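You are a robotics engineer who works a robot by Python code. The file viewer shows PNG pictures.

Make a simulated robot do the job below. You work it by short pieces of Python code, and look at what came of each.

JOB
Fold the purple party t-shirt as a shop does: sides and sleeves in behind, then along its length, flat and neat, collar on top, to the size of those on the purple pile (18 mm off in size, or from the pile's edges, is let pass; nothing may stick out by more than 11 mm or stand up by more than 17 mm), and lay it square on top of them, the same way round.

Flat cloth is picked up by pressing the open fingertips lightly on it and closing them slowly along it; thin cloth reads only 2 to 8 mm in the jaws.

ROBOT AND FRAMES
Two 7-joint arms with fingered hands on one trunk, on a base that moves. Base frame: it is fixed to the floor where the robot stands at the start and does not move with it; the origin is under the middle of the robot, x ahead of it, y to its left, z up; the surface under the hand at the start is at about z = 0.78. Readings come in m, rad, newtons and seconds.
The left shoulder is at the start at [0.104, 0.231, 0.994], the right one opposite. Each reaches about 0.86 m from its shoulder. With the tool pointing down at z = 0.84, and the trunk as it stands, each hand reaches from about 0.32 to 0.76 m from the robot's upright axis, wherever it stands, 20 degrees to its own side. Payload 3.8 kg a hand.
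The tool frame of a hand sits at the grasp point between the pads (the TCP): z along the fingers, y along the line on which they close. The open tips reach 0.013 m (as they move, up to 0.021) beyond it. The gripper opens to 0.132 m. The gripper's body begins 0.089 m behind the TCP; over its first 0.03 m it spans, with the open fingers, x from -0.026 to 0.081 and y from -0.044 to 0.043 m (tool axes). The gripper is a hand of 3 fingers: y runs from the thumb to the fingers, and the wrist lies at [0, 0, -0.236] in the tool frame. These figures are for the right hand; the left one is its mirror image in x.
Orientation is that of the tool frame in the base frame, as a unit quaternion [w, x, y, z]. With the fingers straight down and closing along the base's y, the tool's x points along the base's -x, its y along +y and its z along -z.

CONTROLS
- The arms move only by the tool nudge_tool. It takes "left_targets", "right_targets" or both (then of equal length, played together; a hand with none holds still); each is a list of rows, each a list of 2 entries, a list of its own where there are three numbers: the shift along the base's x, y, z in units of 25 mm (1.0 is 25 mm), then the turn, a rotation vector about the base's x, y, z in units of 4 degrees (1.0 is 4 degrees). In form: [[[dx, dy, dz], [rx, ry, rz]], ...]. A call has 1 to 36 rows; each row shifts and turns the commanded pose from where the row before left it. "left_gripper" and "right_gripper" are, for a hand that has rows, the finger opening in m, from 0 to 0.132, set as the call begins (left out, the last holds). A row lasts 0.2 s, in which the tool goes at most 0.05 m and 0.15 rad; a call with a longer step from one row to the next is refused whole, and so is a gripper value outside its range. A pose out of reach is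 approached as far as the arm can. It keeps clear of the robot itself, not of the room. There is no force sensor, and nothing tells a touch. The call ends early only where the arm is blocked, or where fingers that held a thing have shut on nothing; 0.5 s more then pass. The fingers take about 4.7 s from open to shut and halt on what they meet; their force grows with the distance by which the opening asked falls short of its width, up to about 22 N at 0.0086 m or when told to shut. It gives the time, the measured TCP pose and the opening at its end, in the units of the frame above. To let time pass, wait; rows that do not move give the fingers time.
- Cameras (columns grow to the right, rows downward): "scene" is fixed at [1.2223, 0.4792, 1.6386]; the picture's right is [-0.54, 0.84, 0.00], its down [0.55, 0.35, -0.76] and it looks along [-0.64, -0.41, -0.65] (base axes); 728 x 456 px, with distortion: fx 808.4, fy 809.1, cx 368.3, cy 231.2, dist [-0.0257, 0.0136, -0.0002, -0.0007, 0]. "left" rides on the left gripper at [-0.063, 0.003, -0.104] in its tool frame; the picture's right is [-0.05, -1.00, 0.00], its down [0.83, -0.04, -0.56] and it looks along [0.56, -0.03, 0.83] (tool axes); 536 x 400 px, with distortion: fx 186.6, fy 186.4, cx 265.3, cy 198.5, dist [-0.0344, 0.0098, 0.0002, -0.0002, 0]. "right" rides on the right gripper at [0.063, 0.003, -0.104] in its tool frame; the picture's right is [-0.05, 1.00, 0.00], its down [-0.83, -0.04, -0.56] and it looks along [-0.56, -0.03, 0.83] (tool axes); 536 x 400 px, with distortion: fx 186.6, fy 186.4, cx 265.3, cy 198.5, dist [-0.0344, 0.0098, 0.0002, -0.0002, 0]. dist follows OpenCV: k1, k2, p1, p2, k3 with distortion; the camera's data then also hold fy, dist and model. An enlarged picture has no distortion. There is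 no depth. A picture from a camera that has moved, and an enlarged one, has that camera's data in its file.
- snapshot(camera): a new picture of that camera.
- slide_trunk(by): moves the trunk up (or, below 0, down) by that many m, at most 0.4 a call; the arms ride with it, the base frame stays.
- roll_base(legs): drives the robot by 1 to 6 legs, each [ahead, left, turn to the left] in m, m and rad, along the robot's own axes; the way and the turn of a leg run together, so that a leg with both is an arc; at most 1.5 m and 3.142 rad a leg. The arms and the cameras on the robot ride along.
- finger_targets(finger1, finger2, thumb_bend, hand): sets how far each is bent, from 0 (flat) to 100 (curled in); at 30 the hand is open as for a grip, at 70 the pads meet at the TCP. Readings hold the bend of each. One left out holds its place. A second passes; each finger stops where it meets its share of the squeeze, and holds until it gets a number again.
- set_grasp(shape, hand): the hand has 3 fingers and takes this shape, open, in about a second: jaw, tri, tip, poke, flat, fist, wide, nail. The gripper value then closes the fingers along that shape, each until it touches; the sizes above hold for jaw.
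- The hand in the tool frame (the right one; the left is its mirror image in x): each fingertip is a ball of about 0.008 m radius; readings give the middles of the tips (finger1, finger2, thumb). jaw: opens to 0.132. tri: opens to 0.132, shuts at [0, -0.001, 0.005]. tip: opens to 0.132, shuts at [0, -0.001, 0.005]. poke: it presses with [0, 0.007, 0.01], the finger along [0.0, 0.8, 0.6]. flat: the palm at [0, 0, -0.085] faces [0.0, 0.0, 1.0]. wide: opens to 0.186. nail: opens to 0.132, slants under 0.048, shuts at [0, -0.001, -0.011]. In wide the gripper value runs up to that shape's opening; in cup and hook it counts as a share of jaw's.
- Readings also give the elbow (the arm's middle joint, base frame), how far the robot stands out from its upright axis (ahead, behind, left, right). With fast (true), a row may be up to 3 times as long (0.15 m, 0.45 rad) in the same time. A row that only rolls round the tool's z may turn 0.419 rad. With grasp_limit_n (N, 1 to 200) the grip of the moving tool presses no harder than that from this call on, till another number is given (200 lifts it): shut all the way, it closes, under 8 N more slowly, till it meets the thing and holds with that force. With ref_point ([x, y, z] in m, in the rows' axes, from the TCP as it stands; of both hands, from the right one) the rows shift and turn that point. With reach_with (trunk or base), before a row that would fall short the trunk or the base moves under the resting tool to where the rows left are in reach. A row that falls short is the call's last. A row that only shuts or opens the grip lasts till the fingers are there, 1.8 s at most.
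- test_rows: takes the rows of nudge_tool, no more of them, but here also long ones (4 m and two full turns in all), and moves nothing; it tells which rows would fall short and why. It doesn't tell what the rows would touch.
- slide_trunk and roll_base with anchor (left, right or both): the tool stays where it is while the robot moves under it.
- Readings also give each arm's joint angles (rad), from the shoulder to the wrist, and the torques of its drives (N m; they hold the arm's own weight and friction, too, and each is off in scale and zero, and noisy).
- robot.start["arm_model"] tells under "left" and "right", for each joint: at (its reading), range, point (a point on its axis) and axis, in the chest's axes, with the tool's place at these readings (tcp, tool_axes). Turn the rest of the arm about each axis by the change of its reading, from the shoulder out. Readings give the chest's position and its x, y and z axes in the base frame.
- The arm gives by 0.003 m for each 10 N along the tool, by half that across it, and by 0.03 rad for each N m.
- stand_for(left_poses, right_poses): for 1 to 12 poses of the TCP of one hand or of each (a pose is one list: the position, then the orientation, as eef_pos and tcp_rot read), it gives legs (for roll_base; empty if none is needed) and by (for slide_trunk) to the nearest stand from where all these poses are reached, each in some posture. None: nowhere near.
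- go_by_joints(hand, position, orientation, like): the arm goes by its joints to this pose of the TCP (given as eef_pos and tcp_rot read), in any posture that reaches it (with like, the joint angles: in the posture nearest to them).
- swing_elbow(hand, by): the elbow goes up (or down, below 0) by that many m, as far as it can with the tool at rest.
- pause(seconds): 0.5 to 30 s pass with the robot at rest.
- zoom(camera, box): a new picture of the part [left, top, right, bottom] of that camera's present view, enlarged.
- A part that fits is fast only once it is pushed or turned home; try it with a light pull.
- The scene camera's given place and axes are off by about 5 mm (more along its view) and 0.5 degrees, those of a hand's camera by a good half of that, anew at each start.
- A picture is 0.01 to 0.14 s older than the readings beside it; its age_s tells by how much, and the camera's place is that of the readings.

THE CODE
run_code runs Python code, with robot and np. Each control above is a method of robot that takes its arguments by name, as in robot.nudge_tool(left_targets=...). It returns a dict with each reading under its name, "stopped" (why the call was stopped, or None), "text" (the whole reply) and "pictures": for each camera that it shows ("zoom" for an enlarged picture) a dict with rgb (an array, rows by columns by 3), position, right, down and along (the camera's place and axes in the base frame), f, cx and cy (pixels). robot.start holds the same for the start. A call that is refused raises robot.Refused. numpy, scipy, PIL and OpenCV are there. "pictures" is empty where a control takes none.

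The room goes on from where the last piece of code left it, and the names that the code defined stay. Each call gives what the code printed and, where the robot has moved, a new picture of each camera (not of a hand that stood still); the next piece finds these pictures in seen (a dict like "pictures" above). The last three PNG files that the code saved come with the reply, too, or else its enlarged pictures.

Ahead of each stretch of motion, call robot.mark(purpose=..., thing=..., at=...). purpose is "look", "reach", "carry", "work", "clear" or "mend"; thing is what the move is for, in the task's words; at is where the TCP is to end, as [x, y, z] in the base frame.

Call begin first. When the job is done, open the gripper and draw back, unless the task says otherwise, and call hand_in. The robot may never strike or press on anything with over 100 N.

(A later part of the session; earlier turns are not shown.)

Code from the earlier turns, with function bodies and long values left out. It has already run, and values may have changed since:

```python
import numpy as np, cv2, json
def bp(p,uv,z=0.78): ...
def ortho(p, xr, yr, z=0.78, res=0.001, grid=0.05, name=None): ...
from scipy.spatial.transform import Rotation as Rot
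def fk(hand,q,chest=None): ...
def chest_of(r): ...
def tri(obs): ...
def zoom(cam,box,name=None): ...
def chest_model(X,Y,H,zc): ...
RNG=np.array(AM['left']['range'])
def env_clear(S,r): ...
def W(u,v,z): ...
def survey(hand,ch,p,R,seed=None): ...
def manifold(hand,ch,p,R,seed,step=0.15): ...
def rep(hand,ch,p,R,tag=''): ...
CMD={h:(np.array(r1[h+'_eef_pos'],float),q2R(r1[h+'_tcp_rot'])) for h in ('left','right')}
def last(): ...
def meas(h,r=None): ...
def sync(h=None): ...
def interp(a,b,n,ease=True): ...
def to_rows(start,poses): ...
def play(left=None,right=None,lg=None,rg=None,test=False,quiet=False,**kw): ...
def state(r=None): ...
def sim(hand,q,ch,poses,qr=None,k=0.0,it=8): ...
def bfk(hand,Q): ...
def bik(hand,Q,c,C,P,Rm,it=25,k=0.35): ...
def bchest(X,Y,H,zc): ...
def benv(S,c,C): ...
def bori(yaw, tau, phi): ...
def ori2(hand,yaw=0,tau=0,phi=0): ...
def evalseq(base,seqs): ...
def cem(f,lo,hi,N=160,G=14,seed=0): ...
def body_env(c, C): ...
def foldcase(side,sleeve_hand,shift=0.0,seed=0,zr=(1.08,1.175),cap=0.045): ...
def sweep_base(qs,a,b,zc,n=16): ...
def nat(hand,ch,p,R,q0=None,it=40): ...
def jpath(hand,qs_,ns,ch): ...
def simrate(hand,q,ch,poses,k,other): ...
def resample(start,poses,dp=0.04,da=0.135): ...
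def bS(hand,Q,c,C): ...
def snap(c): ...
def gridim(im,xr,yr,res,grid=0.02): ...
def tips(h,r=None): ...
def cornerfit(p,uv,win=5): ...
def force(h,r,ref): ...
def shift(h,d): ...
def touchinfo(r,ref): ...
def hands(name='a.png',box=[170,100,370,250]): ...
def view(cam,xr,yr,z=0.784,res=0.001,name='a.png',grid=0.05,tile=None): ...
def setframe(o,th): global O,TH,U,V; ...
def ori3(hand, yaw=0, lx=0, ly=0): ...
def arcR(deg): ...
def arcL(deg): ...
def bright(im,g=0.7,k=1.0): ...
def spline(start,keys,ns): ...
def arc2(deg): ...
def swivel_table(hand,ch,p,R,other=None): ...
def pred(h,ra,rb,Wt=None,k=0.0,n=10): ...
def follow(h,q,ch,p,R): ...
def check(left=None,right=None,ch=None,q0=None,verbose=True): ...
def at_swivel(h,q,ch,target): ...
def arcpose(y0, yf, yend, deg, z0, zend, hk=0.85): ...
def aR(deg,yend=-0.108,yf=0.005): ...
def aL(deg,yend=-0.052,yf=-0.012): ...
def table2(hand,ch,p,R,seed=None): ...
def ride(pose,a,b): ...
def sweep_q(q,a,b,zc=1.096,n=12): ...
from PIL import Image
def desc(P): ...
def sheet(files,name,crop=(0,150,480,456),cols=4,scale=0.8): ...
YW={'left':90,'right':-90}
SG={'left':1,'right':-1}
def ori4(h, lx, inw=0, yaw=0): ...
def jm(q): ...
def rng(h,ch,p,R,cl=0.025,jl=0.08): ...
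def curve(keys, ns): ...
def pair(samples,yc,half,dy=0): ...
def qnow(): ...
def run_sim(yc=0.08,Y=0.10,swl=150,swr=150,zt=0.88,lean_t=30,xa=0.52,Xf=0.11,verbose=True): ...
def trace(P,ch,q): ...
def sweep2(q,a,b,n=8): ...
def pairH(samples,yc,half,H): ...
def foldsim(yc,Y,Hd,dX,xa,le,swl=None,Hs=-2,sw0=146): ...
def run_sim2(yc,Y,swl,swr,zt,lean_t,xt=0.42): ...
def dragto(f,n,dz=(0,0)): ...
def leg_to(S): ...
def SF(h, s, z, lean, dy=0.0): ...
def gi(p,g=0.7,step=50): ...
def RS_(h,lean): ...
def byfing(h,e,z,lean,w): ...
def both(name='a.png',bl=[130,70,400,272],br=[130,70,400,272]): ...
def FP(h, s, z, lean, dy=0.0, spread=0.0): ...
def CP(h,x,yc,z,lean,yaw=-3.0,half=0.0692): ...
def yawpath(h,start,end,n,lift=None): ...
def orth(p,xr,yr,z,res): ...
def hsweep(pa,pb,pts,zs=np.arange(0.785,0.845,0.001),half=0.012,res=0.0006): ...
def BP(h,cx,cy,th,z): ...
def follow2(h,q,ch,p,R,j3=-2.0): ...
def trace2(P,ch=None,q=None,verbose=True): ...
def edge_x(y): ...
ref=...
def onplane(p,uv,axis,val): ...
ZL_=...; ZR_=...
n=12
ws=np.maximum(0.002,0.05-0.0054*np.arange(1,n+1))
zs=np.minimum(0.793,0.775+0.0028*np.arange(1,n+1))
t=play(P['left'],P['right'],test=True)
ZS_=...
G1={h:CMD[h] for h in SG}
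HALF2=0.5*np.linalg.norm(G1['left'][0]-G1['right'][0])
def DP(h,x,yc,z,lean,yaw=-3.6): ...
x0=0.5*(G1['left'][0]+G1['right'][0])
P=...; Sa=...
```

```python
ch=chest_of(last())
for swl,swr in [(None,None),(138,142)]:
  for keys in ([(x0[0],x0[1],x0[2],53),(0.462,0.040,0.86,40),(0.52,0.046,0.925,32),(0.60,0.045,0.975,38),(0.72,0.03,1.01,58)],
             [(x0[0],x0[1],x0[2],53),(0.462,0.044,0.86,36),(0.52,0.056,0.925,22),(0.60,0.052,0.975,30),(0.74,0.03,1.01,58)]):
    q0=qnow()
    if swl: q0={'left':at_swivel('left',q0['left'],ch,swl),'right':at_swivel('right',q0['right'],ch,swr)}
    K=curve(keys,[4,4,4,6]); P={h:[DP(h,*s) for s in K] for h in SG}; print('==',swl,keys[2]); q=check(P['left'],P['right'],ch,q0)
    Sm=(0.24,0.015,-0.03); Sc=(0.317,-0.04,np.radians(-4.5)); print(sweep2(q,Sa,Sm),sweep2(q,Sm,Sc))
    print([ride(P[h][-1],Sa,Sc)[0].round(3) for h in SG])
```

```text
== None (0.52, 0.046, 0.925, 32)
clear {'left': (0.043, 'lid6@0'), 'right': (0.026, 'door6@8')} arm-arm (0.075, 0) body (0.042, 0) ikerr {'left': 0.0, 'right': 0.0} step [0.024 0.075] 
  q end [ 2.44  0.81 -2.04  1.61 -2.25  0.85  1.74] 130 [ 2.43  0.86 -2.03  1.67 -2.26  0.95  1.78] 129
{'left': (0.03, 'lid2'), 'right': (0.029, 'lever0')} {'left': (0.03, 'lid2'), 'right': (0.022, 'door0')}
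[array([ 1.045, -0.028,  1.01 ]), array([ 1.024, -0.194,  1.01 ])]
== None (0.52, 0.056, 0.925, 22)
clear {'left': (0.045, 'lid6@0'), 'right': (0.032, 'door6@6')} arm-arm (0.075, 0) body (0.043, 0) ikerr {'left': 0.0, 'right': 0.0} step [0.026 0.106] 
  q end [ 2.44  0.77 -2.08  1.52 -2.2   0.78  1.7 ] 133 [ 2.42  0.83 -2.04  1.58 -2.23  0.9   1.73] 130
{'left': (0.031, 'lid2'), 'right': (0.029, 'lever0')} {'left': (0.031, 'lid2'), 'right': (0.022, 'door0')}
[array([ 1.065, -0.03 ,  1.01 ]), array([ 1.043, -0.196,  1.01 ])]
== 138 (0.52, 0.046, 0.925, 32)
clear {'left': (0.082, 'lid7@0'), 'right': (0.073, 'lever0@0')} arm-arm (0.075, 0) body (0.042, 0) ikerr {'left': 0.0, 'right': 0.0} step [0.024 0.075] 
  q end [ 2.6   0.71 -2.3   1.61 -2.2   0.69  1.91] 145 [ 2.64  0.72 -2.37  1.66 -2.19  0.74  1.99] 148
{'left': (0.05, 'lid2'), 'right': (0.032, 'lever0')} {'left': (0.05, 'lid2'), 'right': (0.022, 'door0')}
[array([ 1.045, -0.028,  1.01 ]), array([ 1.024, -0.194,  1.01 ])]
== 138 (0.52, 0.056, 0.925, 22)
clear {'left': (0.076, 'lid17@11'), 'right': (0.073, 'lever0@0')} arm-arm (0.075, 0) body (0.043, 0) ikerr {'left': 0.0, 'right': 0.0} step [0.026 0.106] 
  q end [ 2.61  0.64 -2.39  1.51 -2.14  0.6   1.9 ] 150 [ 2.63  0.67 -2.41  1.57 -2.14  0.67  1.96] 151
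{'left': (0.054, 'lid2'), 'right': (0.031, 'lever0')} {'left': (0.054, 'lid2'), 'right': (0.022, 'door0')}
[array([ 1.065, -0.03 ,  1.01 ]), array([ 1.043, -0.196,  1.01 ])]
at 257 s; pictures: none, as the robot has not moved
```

```python
robot.mark(purpose='carry',thing='purple party t-shirt',at=[1.114,-0.131,0.855])
K=curve([(x0[0],x0[1],x0[2],53),(0.462,0.042,0.86,39),(0.52,0.052,0.925,29),(0.60,0.048,0.975,37),(0.715,0.025,1.01,60)],[5,5,5,7]); P={h:[DP(h,*s) for s in K] for h in SG}
q=check(P['left'],P['right']); t=play(P['left'],P['right'],test=True)
if 'every row is in reach' in t['text']:
    r=play(P['left'],P['right']); state()
    for h in SG: print(h,r[h+'_fingertips'])
    ZL_=zoom('left',[100,40,420,280]); ZR_=zoom('right',[120,40,440,280]); Image.fromarray(np.hstack([gi(ZL_),gi(ZR_)])).save('a.png'); ZS_=zoom('scene',[150,130,420,400]); Image.fromarray(gi(ZS_)).save('b.png')
```

```text
clear {'left': (0.04, 'lid6@0'), 'right': (0.029, 'door6@10')} arm-arm (0.075, 0) body (0.04, 0) ikerr {'left': 0.0, 'right': 0.0} step [0.02  0.072] 
  q end [ 2.44  0.81 -2.05  1.65 -2.32  0.88  1.81] 131 [ 2.43  0.89 -2.03  1.72 -2.33  0.98  1.83] 128
every row is in reach
left fingertips at the last pose, as now bent (base frame): [[0.715, 0.121, 0.989], [0.714, 0.097, 0.99], [0.723, 0.109, 1.008]]
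right fingertips at the last pose, as now bent (base frame): [[0.705, -0.07, 0.991], [0.705, -0.046, 0.991], [0.715, -0.059, 1.01]]
stopped None t 262.3
left [0.72, 0.1083, 1.0096] [0.344, -0.593, 0.631, -0.364] open 0.0092 bend [63.0, 63.0, 70.0] elbow [0.3682, 0.3492, 1.2531]
   q [2.426, 0.812, -2.026, 1.651, -2.325, 0.895, 1.799] tau [15.6, 2.14, 5.04, -4.34, -0.55, 0.39, 0.05]
right [0.7099, -0.0579, 1.0094] [0.34, -0.594, 0.632, -0.363] open 0.0082 bend [64.0, 64.0, 70.0] elbow [0.354, -0.271, 1.2519]
   q [2.414, 0.888, -2.011, 1.717, -2.327, 0.986, 1.817] tau [16.86, 4.36, 5.77, -2.7, -0.74, 0.29, -0.02]
robot x, y, heading [-0.0005, 0.0536, -0.012]; stands out [0.73, 0.28, 0.37, 0.4]; chest position [0.0348, 0.0556, 1.097]; chest axes [[0.9115, -0.0125, -0.4111], [0.0137, 0.9999, 0.0001], [0.4111, -0.0057, 0.9116]]; trunk travel left (down, up) [-0.396, 0.085]; 
left sw 129 (0.073, 'lid9') body 0.157 err mm [-0.3 -0.2 -0.4] deg [ 0.1 -0.1  0.1]
right sw 127 (0.04, 'door6') body 0.167 err mm [ 0.2  0.6 -0.6] deg [-0.1  0.3  0. ]
arm-arm 0.074
left [[-0.012, 0.0199, 0.0042], [0.0122, 0.0206, 0.0041], [-0.0002, 0.0003, 0.0026]]
right [[0.0109, 0.0183, 0.0044], [-0.0121, 0.0193, 0.0037], [-0.0001, -0.0021, 0.0034]]
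at 263 s; pictures: scene, right, left, a.png, b.png
```

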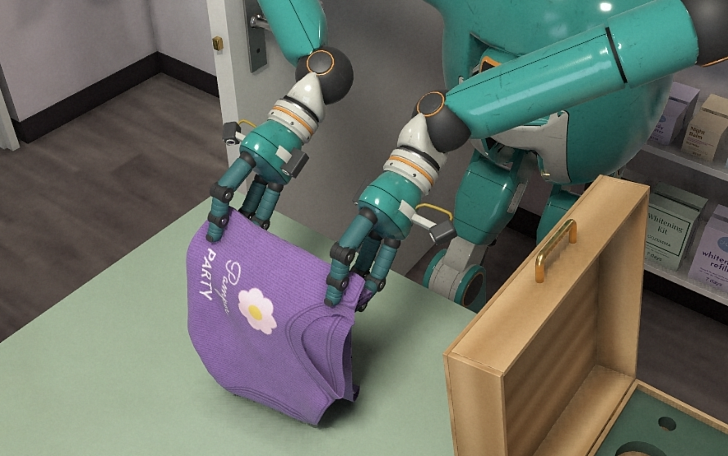

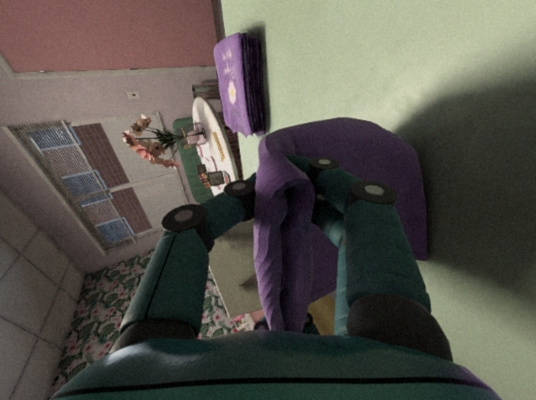

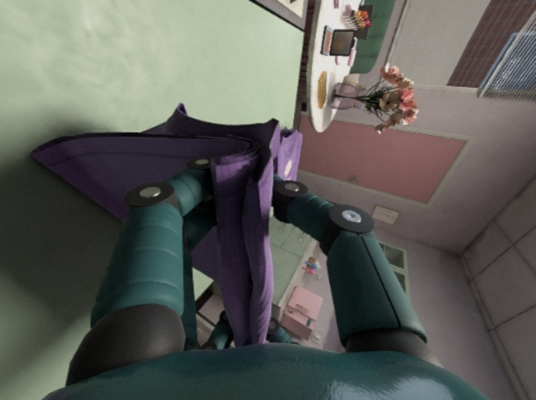

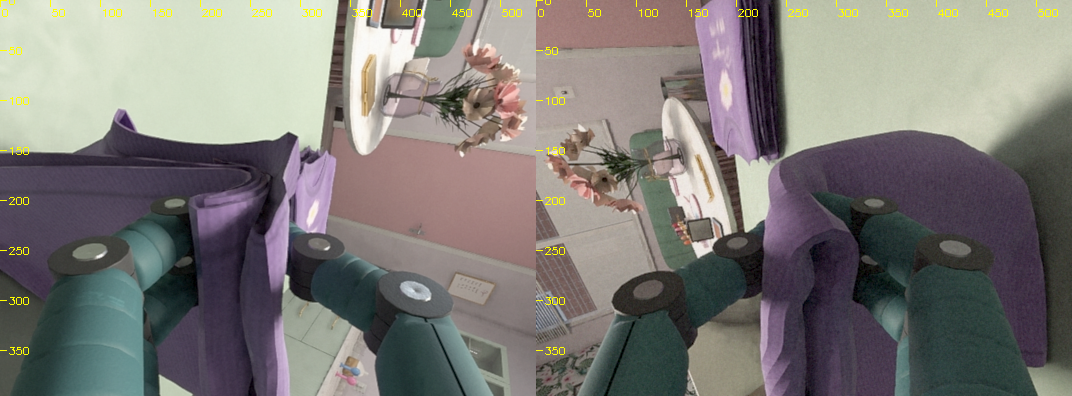

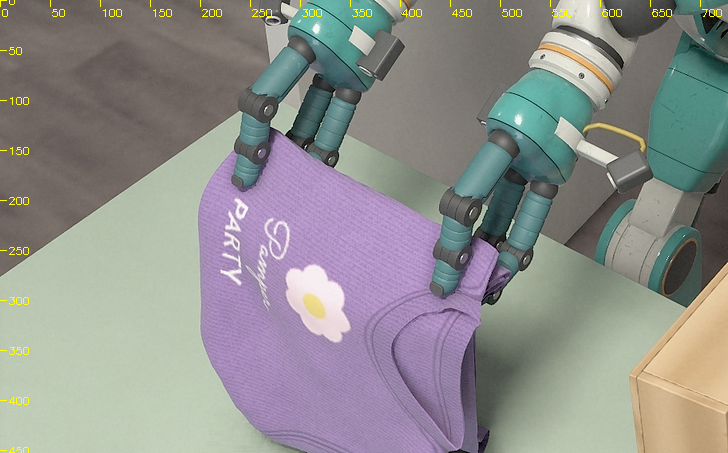

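```python
ZS_=zoom('scene',[160,280,400,440]); ZL_=zoom('left',[10,70,300,287]); ZR_=zoom('right',[230,90,480,277])
Image.fromarray(gi(ZS_)).resize((1092,680),Image.LANCZOS).save('a.png'); Image.fromarray(gi(ZL_,0.5)).resize((1072,792),Image.LANCZOS).save('b.png'); Image.fromarray(gi(ZR_,0.5)).resize((1072,792),Image.LANCZOS).save('c.png')
```

```text
at 263 s; pictures: a.png, b.png, c.png
```

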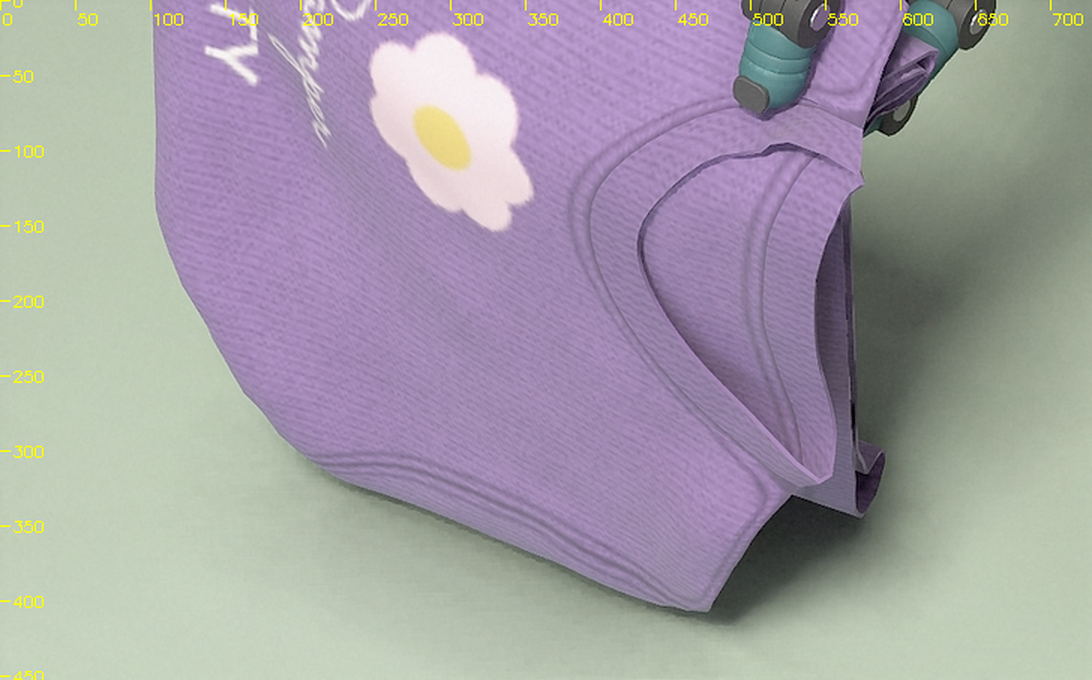

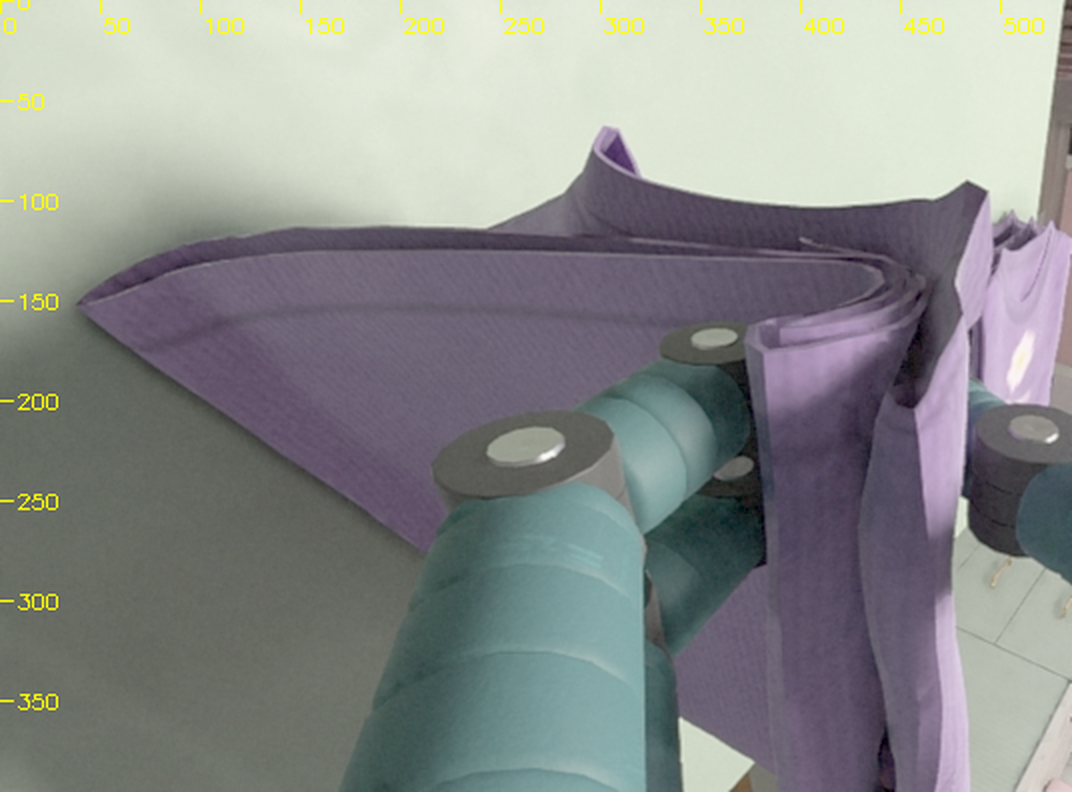

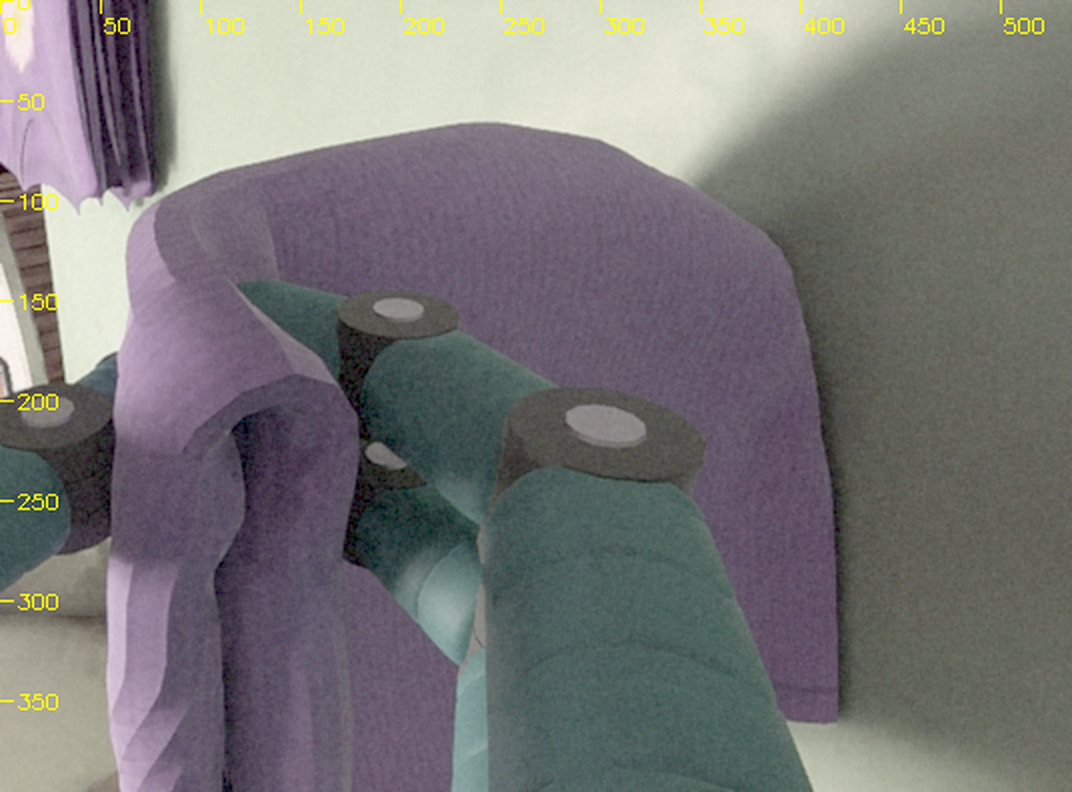

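```python
print('hem corner LS',tri([(ZL_,(39,151)),(ZS_,(575,343))]),'LR',tri([(ZL_,(39,151)),(ZR_,(418,361))]))
print('far tip',tri([(ZL_,(304,64)),(ZS_,(542,323))]),'near tip',tri([(ZL_,(484,91)),(ZS_,(574,123))]))
for z_ in (0.785,0.80,0.82,0.84,0.86): print(z_,'top lower corner',bp(ZS_,[(472,406),(210,312),(105,140)],z_).round(3).tolist(),'R',bp(ZR_,[(394,132),(300,70),(414,240)],z_).round(3).tolist())
zoom('scene',[320,290,380,420],'a.png'); zoom('left',[20,110,230,190],'b.png');
```

```text
hem corner LS (array([0.6659585 , 0.09635518, 0.75180716]), [0.0012, 0.0012]) LR (array([0.66092691, 0.10646905, 0.79439559]), [0.0006, 0.0006])
far tip (array([0.75286933, 0.14224884, 0.89203402]), [0.001, 0.001]) near tip (array([0.73886879, 0.14847934, 1.00300097]), [0.0006, 0.0006])
0.785 top lower corner [[0.741, 0.092, 0.785], [0.764, -0.041, 0.785], [0.71, -0.155, 0.785]] R [[0.72, -0.032, 0.785], [0.786, -0.062, 0.785], [0.69, 0.031, 0.785]]
0.8 top lower corner [[0.749, 0.099, 0.8], [0.772, -0.031, 0.8], [0.719, -0.144, 0.8]] R [[0.714, -0.036, 0.8], [0.777, -0.065, 0.8], [0.686, 0.023, 0.8]]
0.82 top lower corner [[0.76, 0.108, 0.82], [0.783, -0.019, 0.82], [0.731, -0.129, 0.82]] R [[0.706, -0.042, 0.82], [0.764, -0.068, 0.82], [0.68, 0.012, 0.82]]
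0.84 top lower corner [[0.772, 0.117, 0.84], [0.794, -0.007, 0.84], [0.743, -0.114, 0.84]] R [[0.698, -0.048, 0.84], [0.752, -0.072, 0.84], [0.675, 0.002, 0.84]]
0.86 top lower corner [[0.783, 0.126, 0.86], [0.804, 0.005, 0.86], [0.755, -0.099, 0.86]] R [[0.691, -0.054, 0.86], [0.739, -0.076, 0.86], [0.669, -0.009, 0.86]]
at 263 s; pictures: a.png, b.png
```

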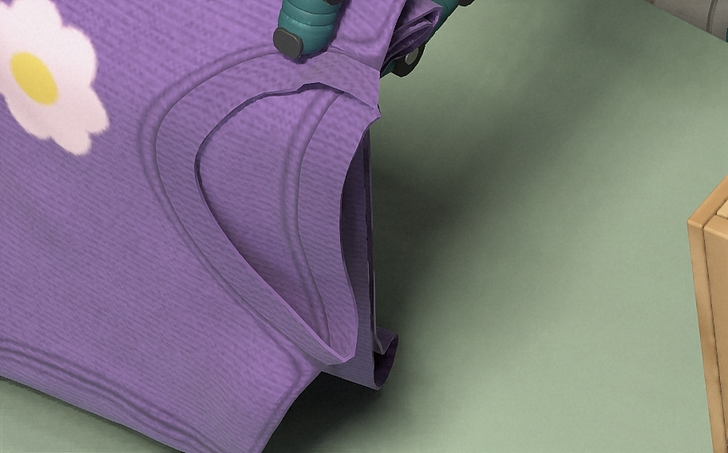

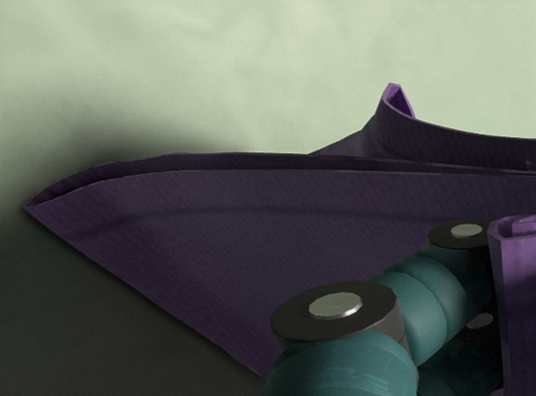

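```python
Sa=tuple(last()['robot x, y, heading'])
def inv_ride(x,y,psi,Sb,Sa):
    p_,R_=ride((np.array([x,y,0]),Rot.from_euler('z',psi,degrees=True)),Sb,Sa); return p_[0],p_[1],R_.as_euler('ZYX',degrees=True)[0]
for Sb in [(0.215,0.015,np.radians(-6)),(0.24,0.01,np.radians(-4))]:
  for ys in (0.13,0.10):
    xa_,ya_,pa_=inv_ride(0.772,ys,-94,Sb,Sa); print('==',Sb,ys,round(xa_,3),round(ya_,3),round(pa_,1))
    K=curve([(0.715,0.025,1.01,60,-3.6),(0.65,0.5*(0.025+ya_),1.025,22,-42),(xa_,ya_,1.025,0,pa_)],[9,9]); P={h:[DP(h,*s) for s in K] for h in SG}
    q=check(P['left'],P['right']); print(sweep2(q,Sa,Sb)); chb=chest_model(*Sb,1.096)
    K=curve([(0.772,ys,1.025,0,-94),(0.769,ys-0.04,0.96,-8,-94),(0.764,0.01,0.87,-18,-94),(0.761,-0.035,0.818,-20,-94)],[4,5,4]); P={h:[DP(h,*s) for s in K] for h in SG}
    q=check(P['left'],P['right'],chb,q)
```

```text
== (0.215, 0.015, np.float64(-0.10471975511965978)) 0.13 0.543 0.22 -88.7
clear {'left': (0.016, 'lid17@8'), 'right': (0.042, 'lid18@17')} arm-arm (0.001, 17) body (0.06, 17) ikerr {'left': 0.0, 'right': 0.0} step [0.024 0.11 ] 
  q end [ 2.37  0.88 -1.8   1.04 -1.05  1.58 -0.95] 116 [ 2.55  0.24 -1.63  1.02 -0.94  1.52  2.78] 123
{'left': (0.031, 'lid18'), 'right': (0.025, 'lever0')}
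clear {'left': (0.032, 'lid2@0'), 'right': (0.018, 'lever0@11')} arm-arm (0.002, 11) body (0.047, 11) ikerr {'left': 0.0145, 'right': 0.0} step [0.026 0.042] 
  q end [ 2.07  0.06 -1.92  0.33 -1.23  1.59 -0.86] 125 [ 2.14  0.86 -1.83  1.85 -1.32  0.76  2.83] 117
== (0.215, 0.015, np.float64(-0.10471975511965978)) 0.1 0.546 0.19 -88.7
clear {'left': (0.029, 'lid17@7'), 'right': (0.056, 'door6@0')} arm-arm (0.004, 17) body (0.079, 17) ikerr {'left': 0.0, 'right': 0.0} step [0.022 0.11 ] 
  q end [ 2.37  0.8  -1.79  0.98 -1.05  1.58 -0.92] 116 [ 2.55  0.35 -1.66  1.16 -0.94  1.48  2.8 ] 124
{'left': (0.036, 'lid2'), 'right': (0.025, 'lever0')}
clear {'left': (0.036, 'lid2@0'), 'right': (0.018, 'lever0@11')} arm-arm (0.008, 0) body (0.061, 12) ikerr {'left': 0.019, 'right': 0.0} step [0.021 0.042] 
  q end [ 2.09  0.11 -1.91  0.46 -1.24  1.57 -0.8 ] 125 [ 2.15  0.86 -1.85  1.85 -1.31  0.75  2.83] 118
== (0.24, 0.01, np.float64(-0.06981317007977318)) 0.13 0.524 0.204 -90.7
clear {'left': (0.023, 'lid17@7'), 'right': (0.057, 'door6@0')} arm-arm (0.008, 17) body (0.072, 17) ikerr {'left': 0.0, 'right': 0.0} step [0.026 0.109] 
  q end [ 2.39  0.9  -1.78  1.16 -1.06  1.56 -0.89] 115 [ 2.57  0.31 -1.65  1.18 -0.92  1.47  2.89] 125
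{'left': (0.026, 'lid2'), 'right': (0.025, 'lever0')}
clear {'left': (0.026, 'lid2@0'), 'right': (0.019, 'lever0@11')} arm-arm (0.012, 0) body (0.05, 12) ikerr {'left': 0.0, 'right': 0.0} step [0.026 0.042] 
  q end [ 2.1   0.05 -1.94  0.43 -1.21  1.57 -0.8 ] 127 [ 2.21  0.9  -1.94  1.98 -1.38  0.66  2.96] 121
== (0.24, 0.01, np.float64(-0.06981317007977318)) 0.1 0.525 0.174 -90.7
clear {'left': (0.035, 'lid17@6'), 'right': (0.055, 'door6@0')} arm-arm (0.012, 17) body (0.089, 17) ikerr {'left': 0.0, 'right': 0.0} step [0.024 0.109] 
  q end [ 2.39  0.82 -1.77  1.11 -1.05  1.56 -0.86] 116 [ 2.58  0.41 -1.67  1.31 -0.92  1.43  2.89] 125
{'left': (0.029, 'lid2'), 'right': (0.025, 'lever0')}
clear {'left': (0.03, 'lid2@0'), 'right': (0.018, 'lever0@12')} arm-arm (0.016, 0) body (0.05, 12) ikerr {'left': 0.0, 'right': 0.0} step [0.021 0.042] 
  q end [ 2.1   0.05 -1.94  0.43 -1.21  1.57 -0.8 ] 127 [ 2.19  0.9  -1.91  1.98 -1.39  0.68  2.97] 120
at 263 s; pictures: none, as the robot has not moved
```

```python
import inspect
state(); print(last()['text'][:3000])
a=snap('scene'); Image.fromarray(a['rgb']).resize((1456,912)).save('a.png')
l=snap('left'); r=snap('right'); Image.fromarray(np.hstack([l['rgb'],r['rgb']])).resize((1608,600)).save('b.png')
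print(SG,YW,HALF2)
```

```text
left sw 129 (0.073, 'lid9') body 0.157 err mm [-0.3 -0.2 -0.4] deg [ 0.1 -0.1  0.1]
right sw 127 (0.04, 'door6') body 0.167 err mm [ 0.2  0.6 -0.6] deg [-0.1  0.3  0. ]
arm-arm 0.074
t: 262.3
left_eef_pos: [0.72, 0.1083, 1.0096]
left_tcp_rot: [0.344, -0.593, 0.631, -0.364]
left_opening: 0.0092
left_shape: jaw
left_bend: [63.0, 63.0, 70.0]
left_fingertips: [[-0.012, 0.0199, 0.0042], [0.0122, 0.0206, 0.0041], [-0.0002, 0.0003, 0.0026]]
left_joint angles: [2.426, 0.812, -2.026, 1.651, -2.325, 0.895, 1.799]
left_joint torques: [15.6, 2.14, 5.04, -4.34, -0.55, 0.39, 0.05]
left_elbow: [0.3682, 0.3492, 1.2531]
right_eef_pos: [0.7099, -0.0579, 1.0094]
right_tcp_rot: [0.34, -0.594, 0.632, -0.363]
right_opening: 0.0082
right_shape: jaw
right_bend: [64.0, 64.0, 70.0]
right_fingertips: [[0.0109, 0.0183, 0.0044], [-0.0121, 0.0193, 0.0037], [-0.0001, -0.0021, 0.0034]]
right_joint angles: [2.414, 0.888, -2.011, 1.717, -2.327, 0.986, 1.817]
right_joint torques: [16.86, 4.36, 5.77, -2.7, -0.74, 0.29, -0.02]
right_elbow: [0.354, -0.271, 1.2519]
left joints allow a turn about the tool's z of: [5.236, -2.094]
right joints allow a turn about the tool's z of: [1.92, -5.236]
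trunk travel left (down, up): [-0.396, 0.085]
robot x, y, heading: [-0.0005, 0.0536, -0.012]
stands out: [0.73, 0.28, 0.37, 0.4]
chest position: [0.0348, 0.0556, 1.097]
chest axes: [[0.9115, -0.0125, -0.4111], [0.0137, 0.9999, 0.0001], [0.4111, -0.0057, 0.9116]]
{'left': 1, 'right': -1} {'left': 90, 'right': -90} 0.08269382523391954
at 263 s; pictures: a.png, b.png
```

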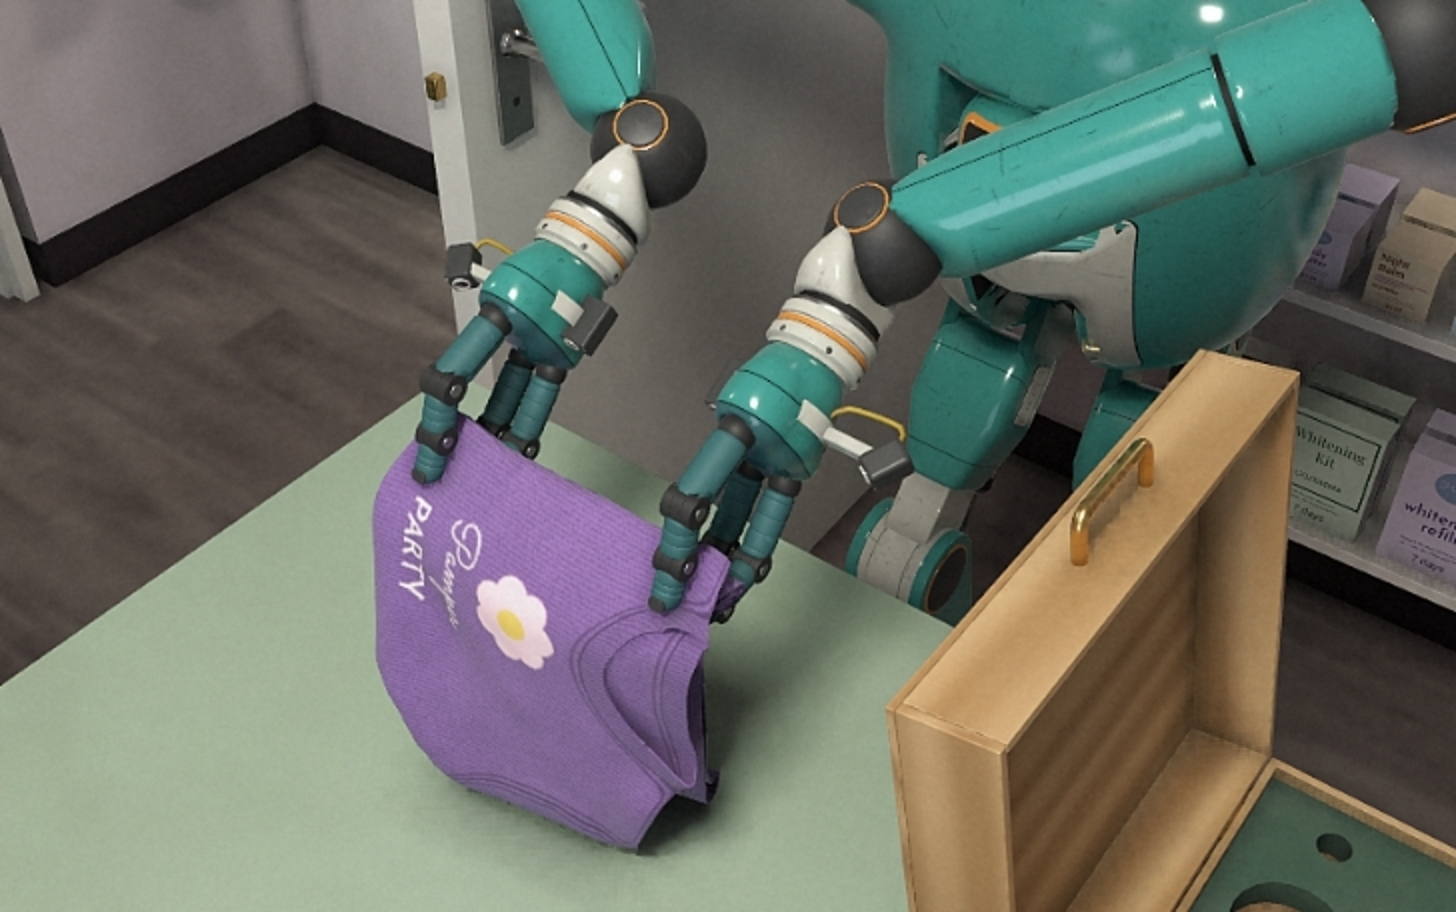

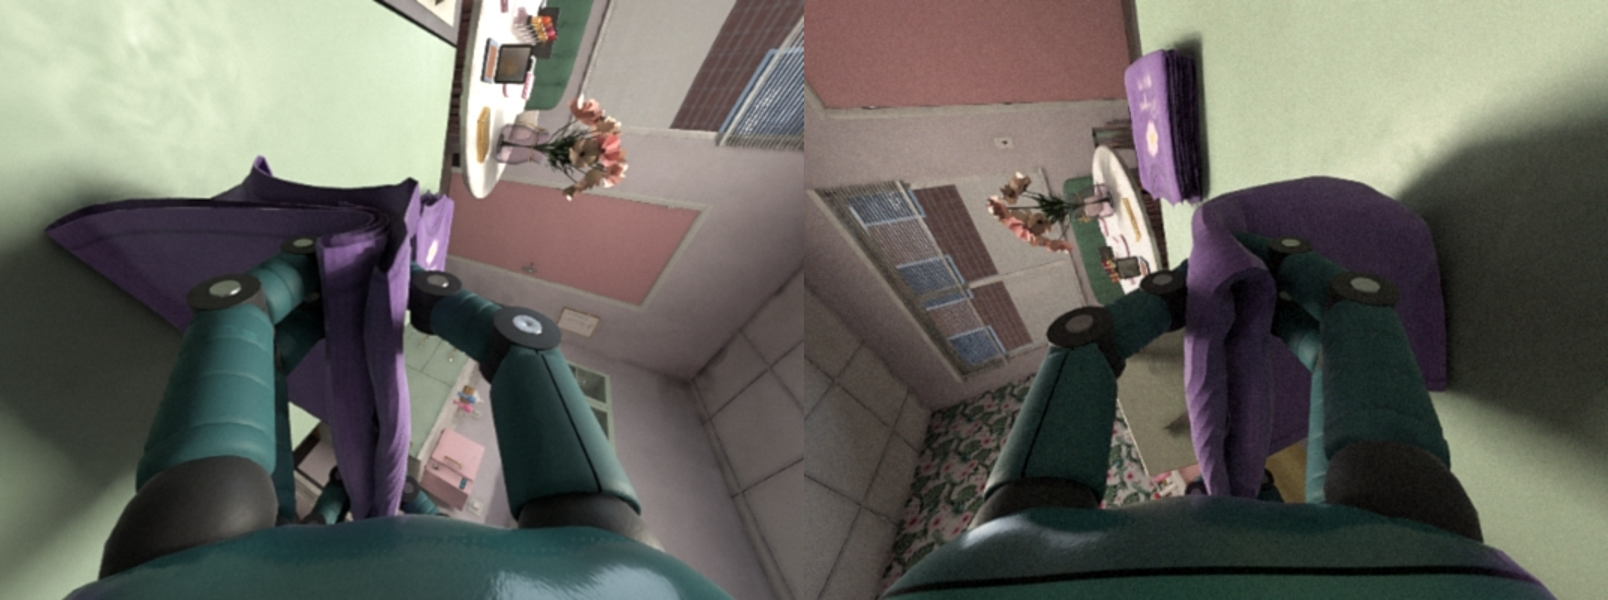

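```python
Sa=tuple(last()['robot x, y, heading']); Sb=(0.24,0.01,np.radians(-4))
xa_,ya_,pa_=inv_ride(0.772,0.10,-94,Sb,Sa); print(xa_,ya_,pa_)
K1=curve([(0.715,0.025,1.01,60,-3.6),(0.65,0.10,1.025,22,-42),(xa_,ya_,1.025,0,pa_)],[9,9])
P1={h:[DP(h,*k) for k in K1] for h in SG}
q1=check(P1['left'],P1['right']); q1b=trace2(P1)
t=robot.test_rows(left_targets=to_rows(CMD['left'],P1['left']),right_targets=to_rows(CMD['right'],P1['right'])); print(t['text'])
print(sweep2(q1,Sa,Sb),sweep2(q1b,Sa,Sb))
chb=chest_model(*Sb,1.097)
K2=curve([(0.772,0.10,1.025,0,-94),(0.769,0.06,0.96,-8,-94),(0.764,0.01,0.87,-18,-94),(0.761,-0.035,0.818,-20,-94)],[5,6,5])
P2={h:[DP(h,*k) for k in K2] for h in SG}
q2=check(P2['left'],P2['right'],ch=chb,q0=q1); q2b=trace2(P2,ch=chb,q=q1b)
print(RNG)
```

```text
0.5254108918411841 0.17418911162625958 -90.68754935415699
clear {'left': (0.034, 'lid17@7'), 'right': (0.055, 'door6@0')} arm-arm (0.012, 17) body (0.089, 17) ikerr {'left': 0.0, 'right': 0.0} step [0.024 0.109] 
  q end [ 2.39  0.82 -1.77  1.11 -1.05  1.56 -0.86] 116 [ 2.58  0.41 -1.67  1.31 -0.92  1.43  2.89] 125
{'left': (0.034, 'lid17@7'), 'right': (0.055, 'door6@0')} body 0.089 aa 0.013 ik 0.0000 sw [114, 125] [ 2.37  0.83 -1.73  1.11 -1.08  1.58 -0.85] [ 2.58  0.41 -1.67  1.31 -0.92  1.43  2.89]
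every row is in reach
left fingertips at the last pose, as now bent (base frame): [[0.622, 0.193, 1.02], [0.598, 0.193, 1.02], [0.61, 0.173, 1.022]]
right fingertips at the last pose, as now bent (base frame): [[0.431, 0.193, 1.019], [0.455, 0.194, 1.02], [0.443, 0.173, 1.021]]
{'left': (0.029, 'lid2'), 'right': (0.025, 'lever0')} {'left': (0.027, 'lid2'), 'right': (0.025, 'lever0')}
clear {'left': (0.03, 'lid2@0'), 'right': (0.019, 'lever0@14')} arm-arm (0.015, 0) body (0.05, 15) ikerr {'left': 0.0, 'right': 0.0} step [0.018 0.035] 
  q end [ 2.1   0.05 -1.94  0.42 -1.21  1.57 -0.81] 127 [ 2.19  0.9  -1.91  1.98 -1.39  0.68  2.97] 120
{'left': (0.028, 'lid2@0'), 'right': (0.019, 'lever0@14')} body 0.05 aa 0.016 ik 0.0000 sw [125, 120] [ 2.09  0.05 -1.9   0.42 -1.25  1.58 -0.8 ] [ 2.19  0.9  -1.91  1.98 -1.39  0.68  2.97]
[[-1.15192  2.96706]
 [-0.40143  2.56563]
 [-2.56563  2.56563]
 [ 0.03491  2.51327]
 [-2.86234  2.86234]
 [-2.00713  2.00713]
 [-3.00197  3.00197]]
at 263 s; pictures: scene
```

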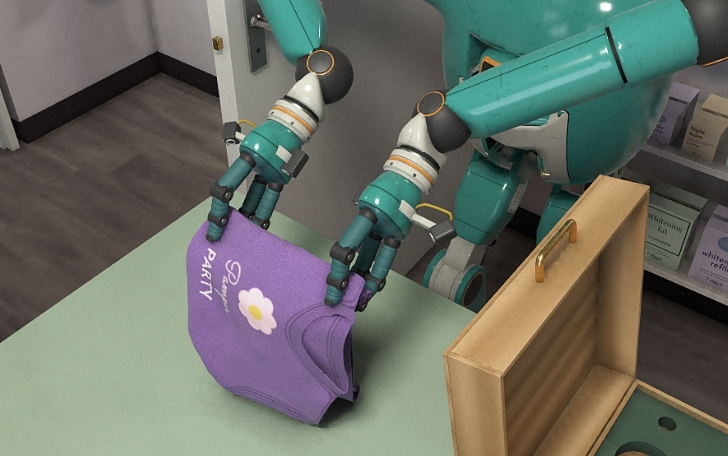

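```python
robot.mark(purpose='mend',thing='purple party t-shirt',at=[0.761,-0.035,0.818])
r=play(P1['left'],P1['right']); state()
print(sweep2(qnow(),tuple(last()['robot x, y, heading']),Sb))
```

```text
stopped None t 267.4
left [0.6093, 0.1735, 1.0241] [0.0, 0.007, 1.0, 0.001] open 0.009 bend [63.0, 63.0, 70.0] elbow [0.371, 0.3531, 1.247]
   q [2.382, 0.829, -1.751, 1.114, -1.065, 1.569, -0.85] tau [16.17, 1.76, 4.95, -4.2, -0.04, 0.12, 0.02]
right [0.443, 0.1752, 1.0241] [-0.001, 0.007, 1.0, -0.002] open 0.0082 bend [64.0, 64.0, 70.0] elbow [0.342, -0.1039, 1.2841]
   q [2.587, 0.407, -1.681, 1.299, -0.908, 1.433, 2.887] tau [15.22, 7.42, 5.08, -2.57, 0.09, 0.0, 0.01]
robot x, y, heading [-0.0005, 0.0536, -0.012]; stands out [0.7, 0.28, 0.38, 0.3]; chest position [0.0354, 0.0556, 1.0963]; chest axes [[0.9109, -0.0125, -0.4125], [0.0137, 0.9999, 0.0001], [0.4125, -0.0058, 0.9109]]; trunk travel left (down, up) [-0.396, 0.085]; 
left sw 115 (0.078, 'lid18') body 0.159 err mm [ 0.2  0.3 -0.9] deg [ 0.1 -0.  -0.1]
right sw 126 (0.076, 'lever0') body 0.088 err mm [ 1.3  0.  -0.9] deg [-0.2  0.1 -0.1]
arm-arm 0.011
{'left': (0.028, 'lid2'), 'right': (0.025, 'lever0')}
at 267 s; pictures: scene, right, left
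```

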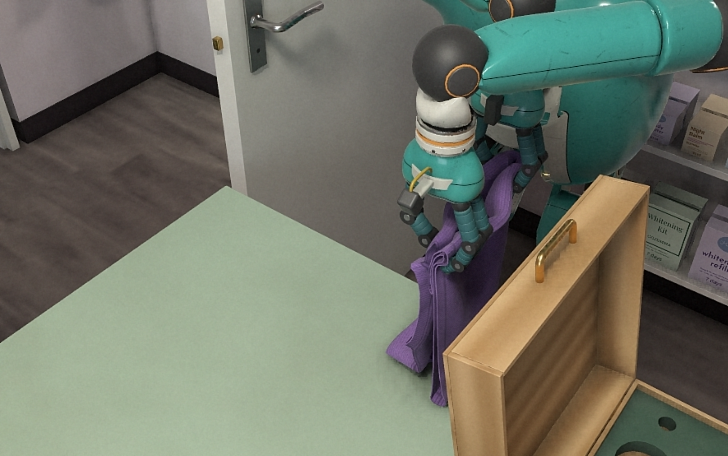

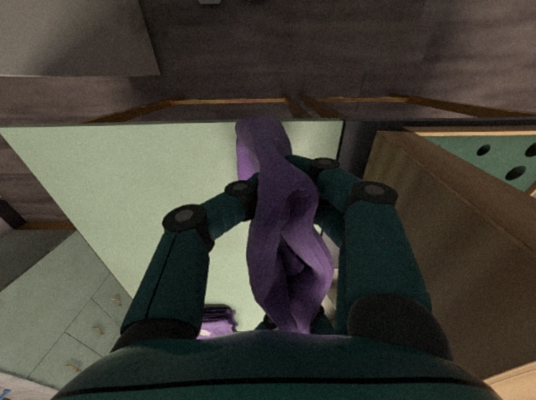

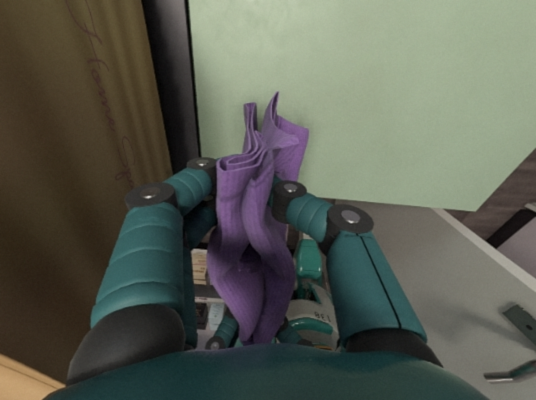

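```python
zoom('scene',[330,150,570,420],'a.png'); zoom('left',[190,70,340,220],'b.png'); zoom('right',[190,70,390,220],'c.png')
```

```text
at 269 s; pictures: a.png, b.png, c.png
```

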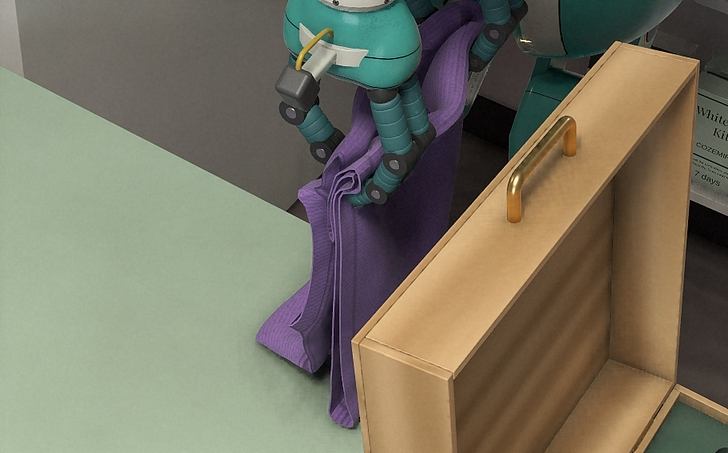

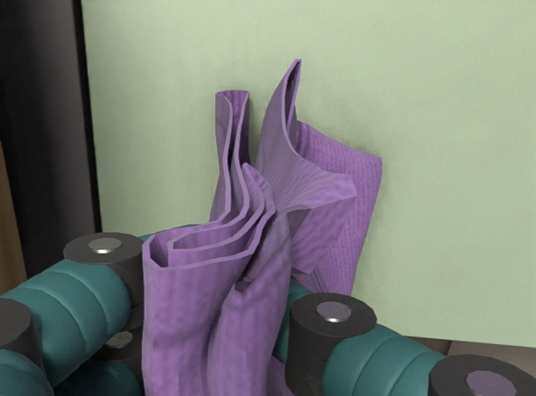

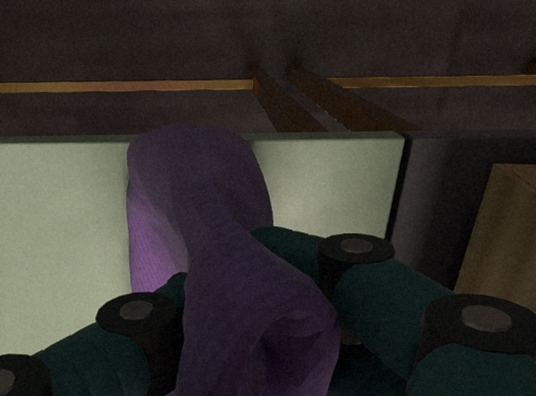

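```python
p0=robot.start['pictures']['scene']
Image.fromarray(p0['rgb']).resize((1456,912)).save('a.png')
import os; print(os.getcwd(),os.listdir('.'))
```

```text
/workdir/runs/start0 ['now.json', '.link', '.new', 'a.png', '.mark', 'c.png', 'old.png', '.shown', 'z1.png', 'scene_now.png', 'printed.txt', 'pics', 'b.png']
at 269 s; pictures: a.png
```

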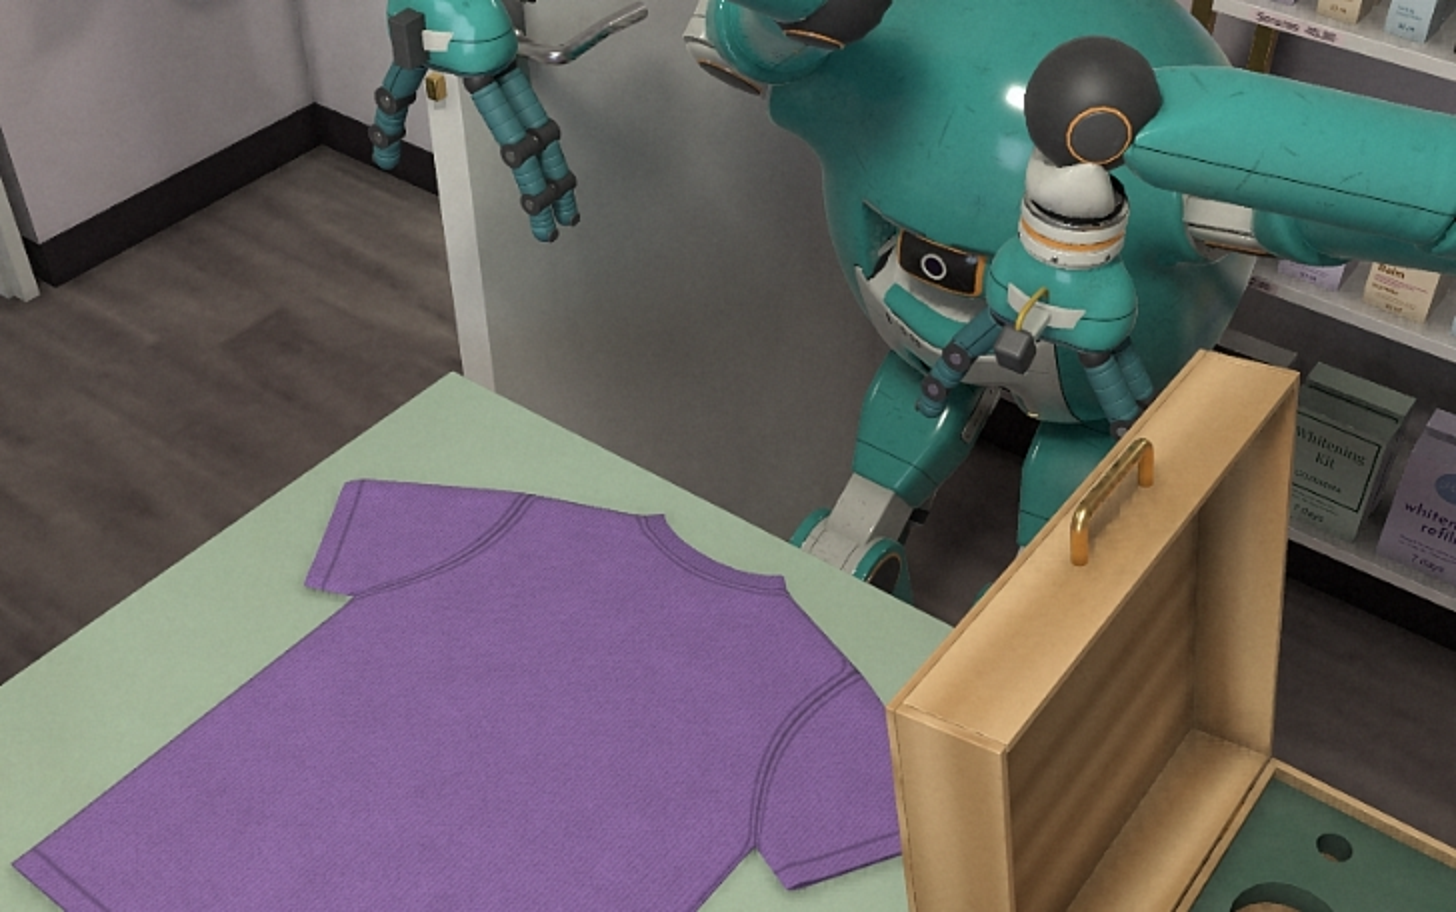

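```python
pts={'collarA':(664,514),'collarB':(783,576),'shA':(530,493),'shB':(856,671),'cuffA_top':(347,480),'cuffA_low':(305,584),'pitA':(352,597),'pitB':(756,848),'cuffB_low':(790,889),'hemA':(12,864)}
W0={k:bp(p0,[np.array(v)/2],0.785)[0][:2] for k,v in pts.items()}
for k,v in W0.items(): print(k,v.round(3))
c=(W0['collarA']+W0['collarB'])/2; u=W0['pitB']-W0['pitA']; u/=np.linalg.norm(u); n=np.array([u[1],-u[0]])
for k,v in W0.items(): print(k,'along %.3f across %.3f'%((v-c)@n,(v-c)@u))
ortho(p0,(0.42,1.05),(-0.36,0.32),z=0.785,res=0.001,name='a.png')
```

```text
collarA [ 0.476 -0.07 ]
collarB [0.483 0.043]
shA [ 0.513 -0.173]
shB [0.536 0.136]
cuffA_top [ 0.58  -0.306]
cuffA_low [ 0.683 -0.251]
pitA [ 0.674 -0.212]
pitB [0.7   0.157]
cuffB_low [0.714 0.191]
hemA [ 0.965 -0.23 ]
collarA along 0.000 across -0.057
collarB along -0.000 across 0.057
shA along 0.044 across -0.157
shB along 0.046 across 0.153
cuffA_top along 0.121 across -0.284
cuffA_low along 0.220 across -0.222
pitA along 0.208 across -0.184
pitB along 0.208 across 0.185
cuffB_low along 0.220 across 0.220
hemA along 0.500 across -0.182
at 269 s; pictures: a.png
```

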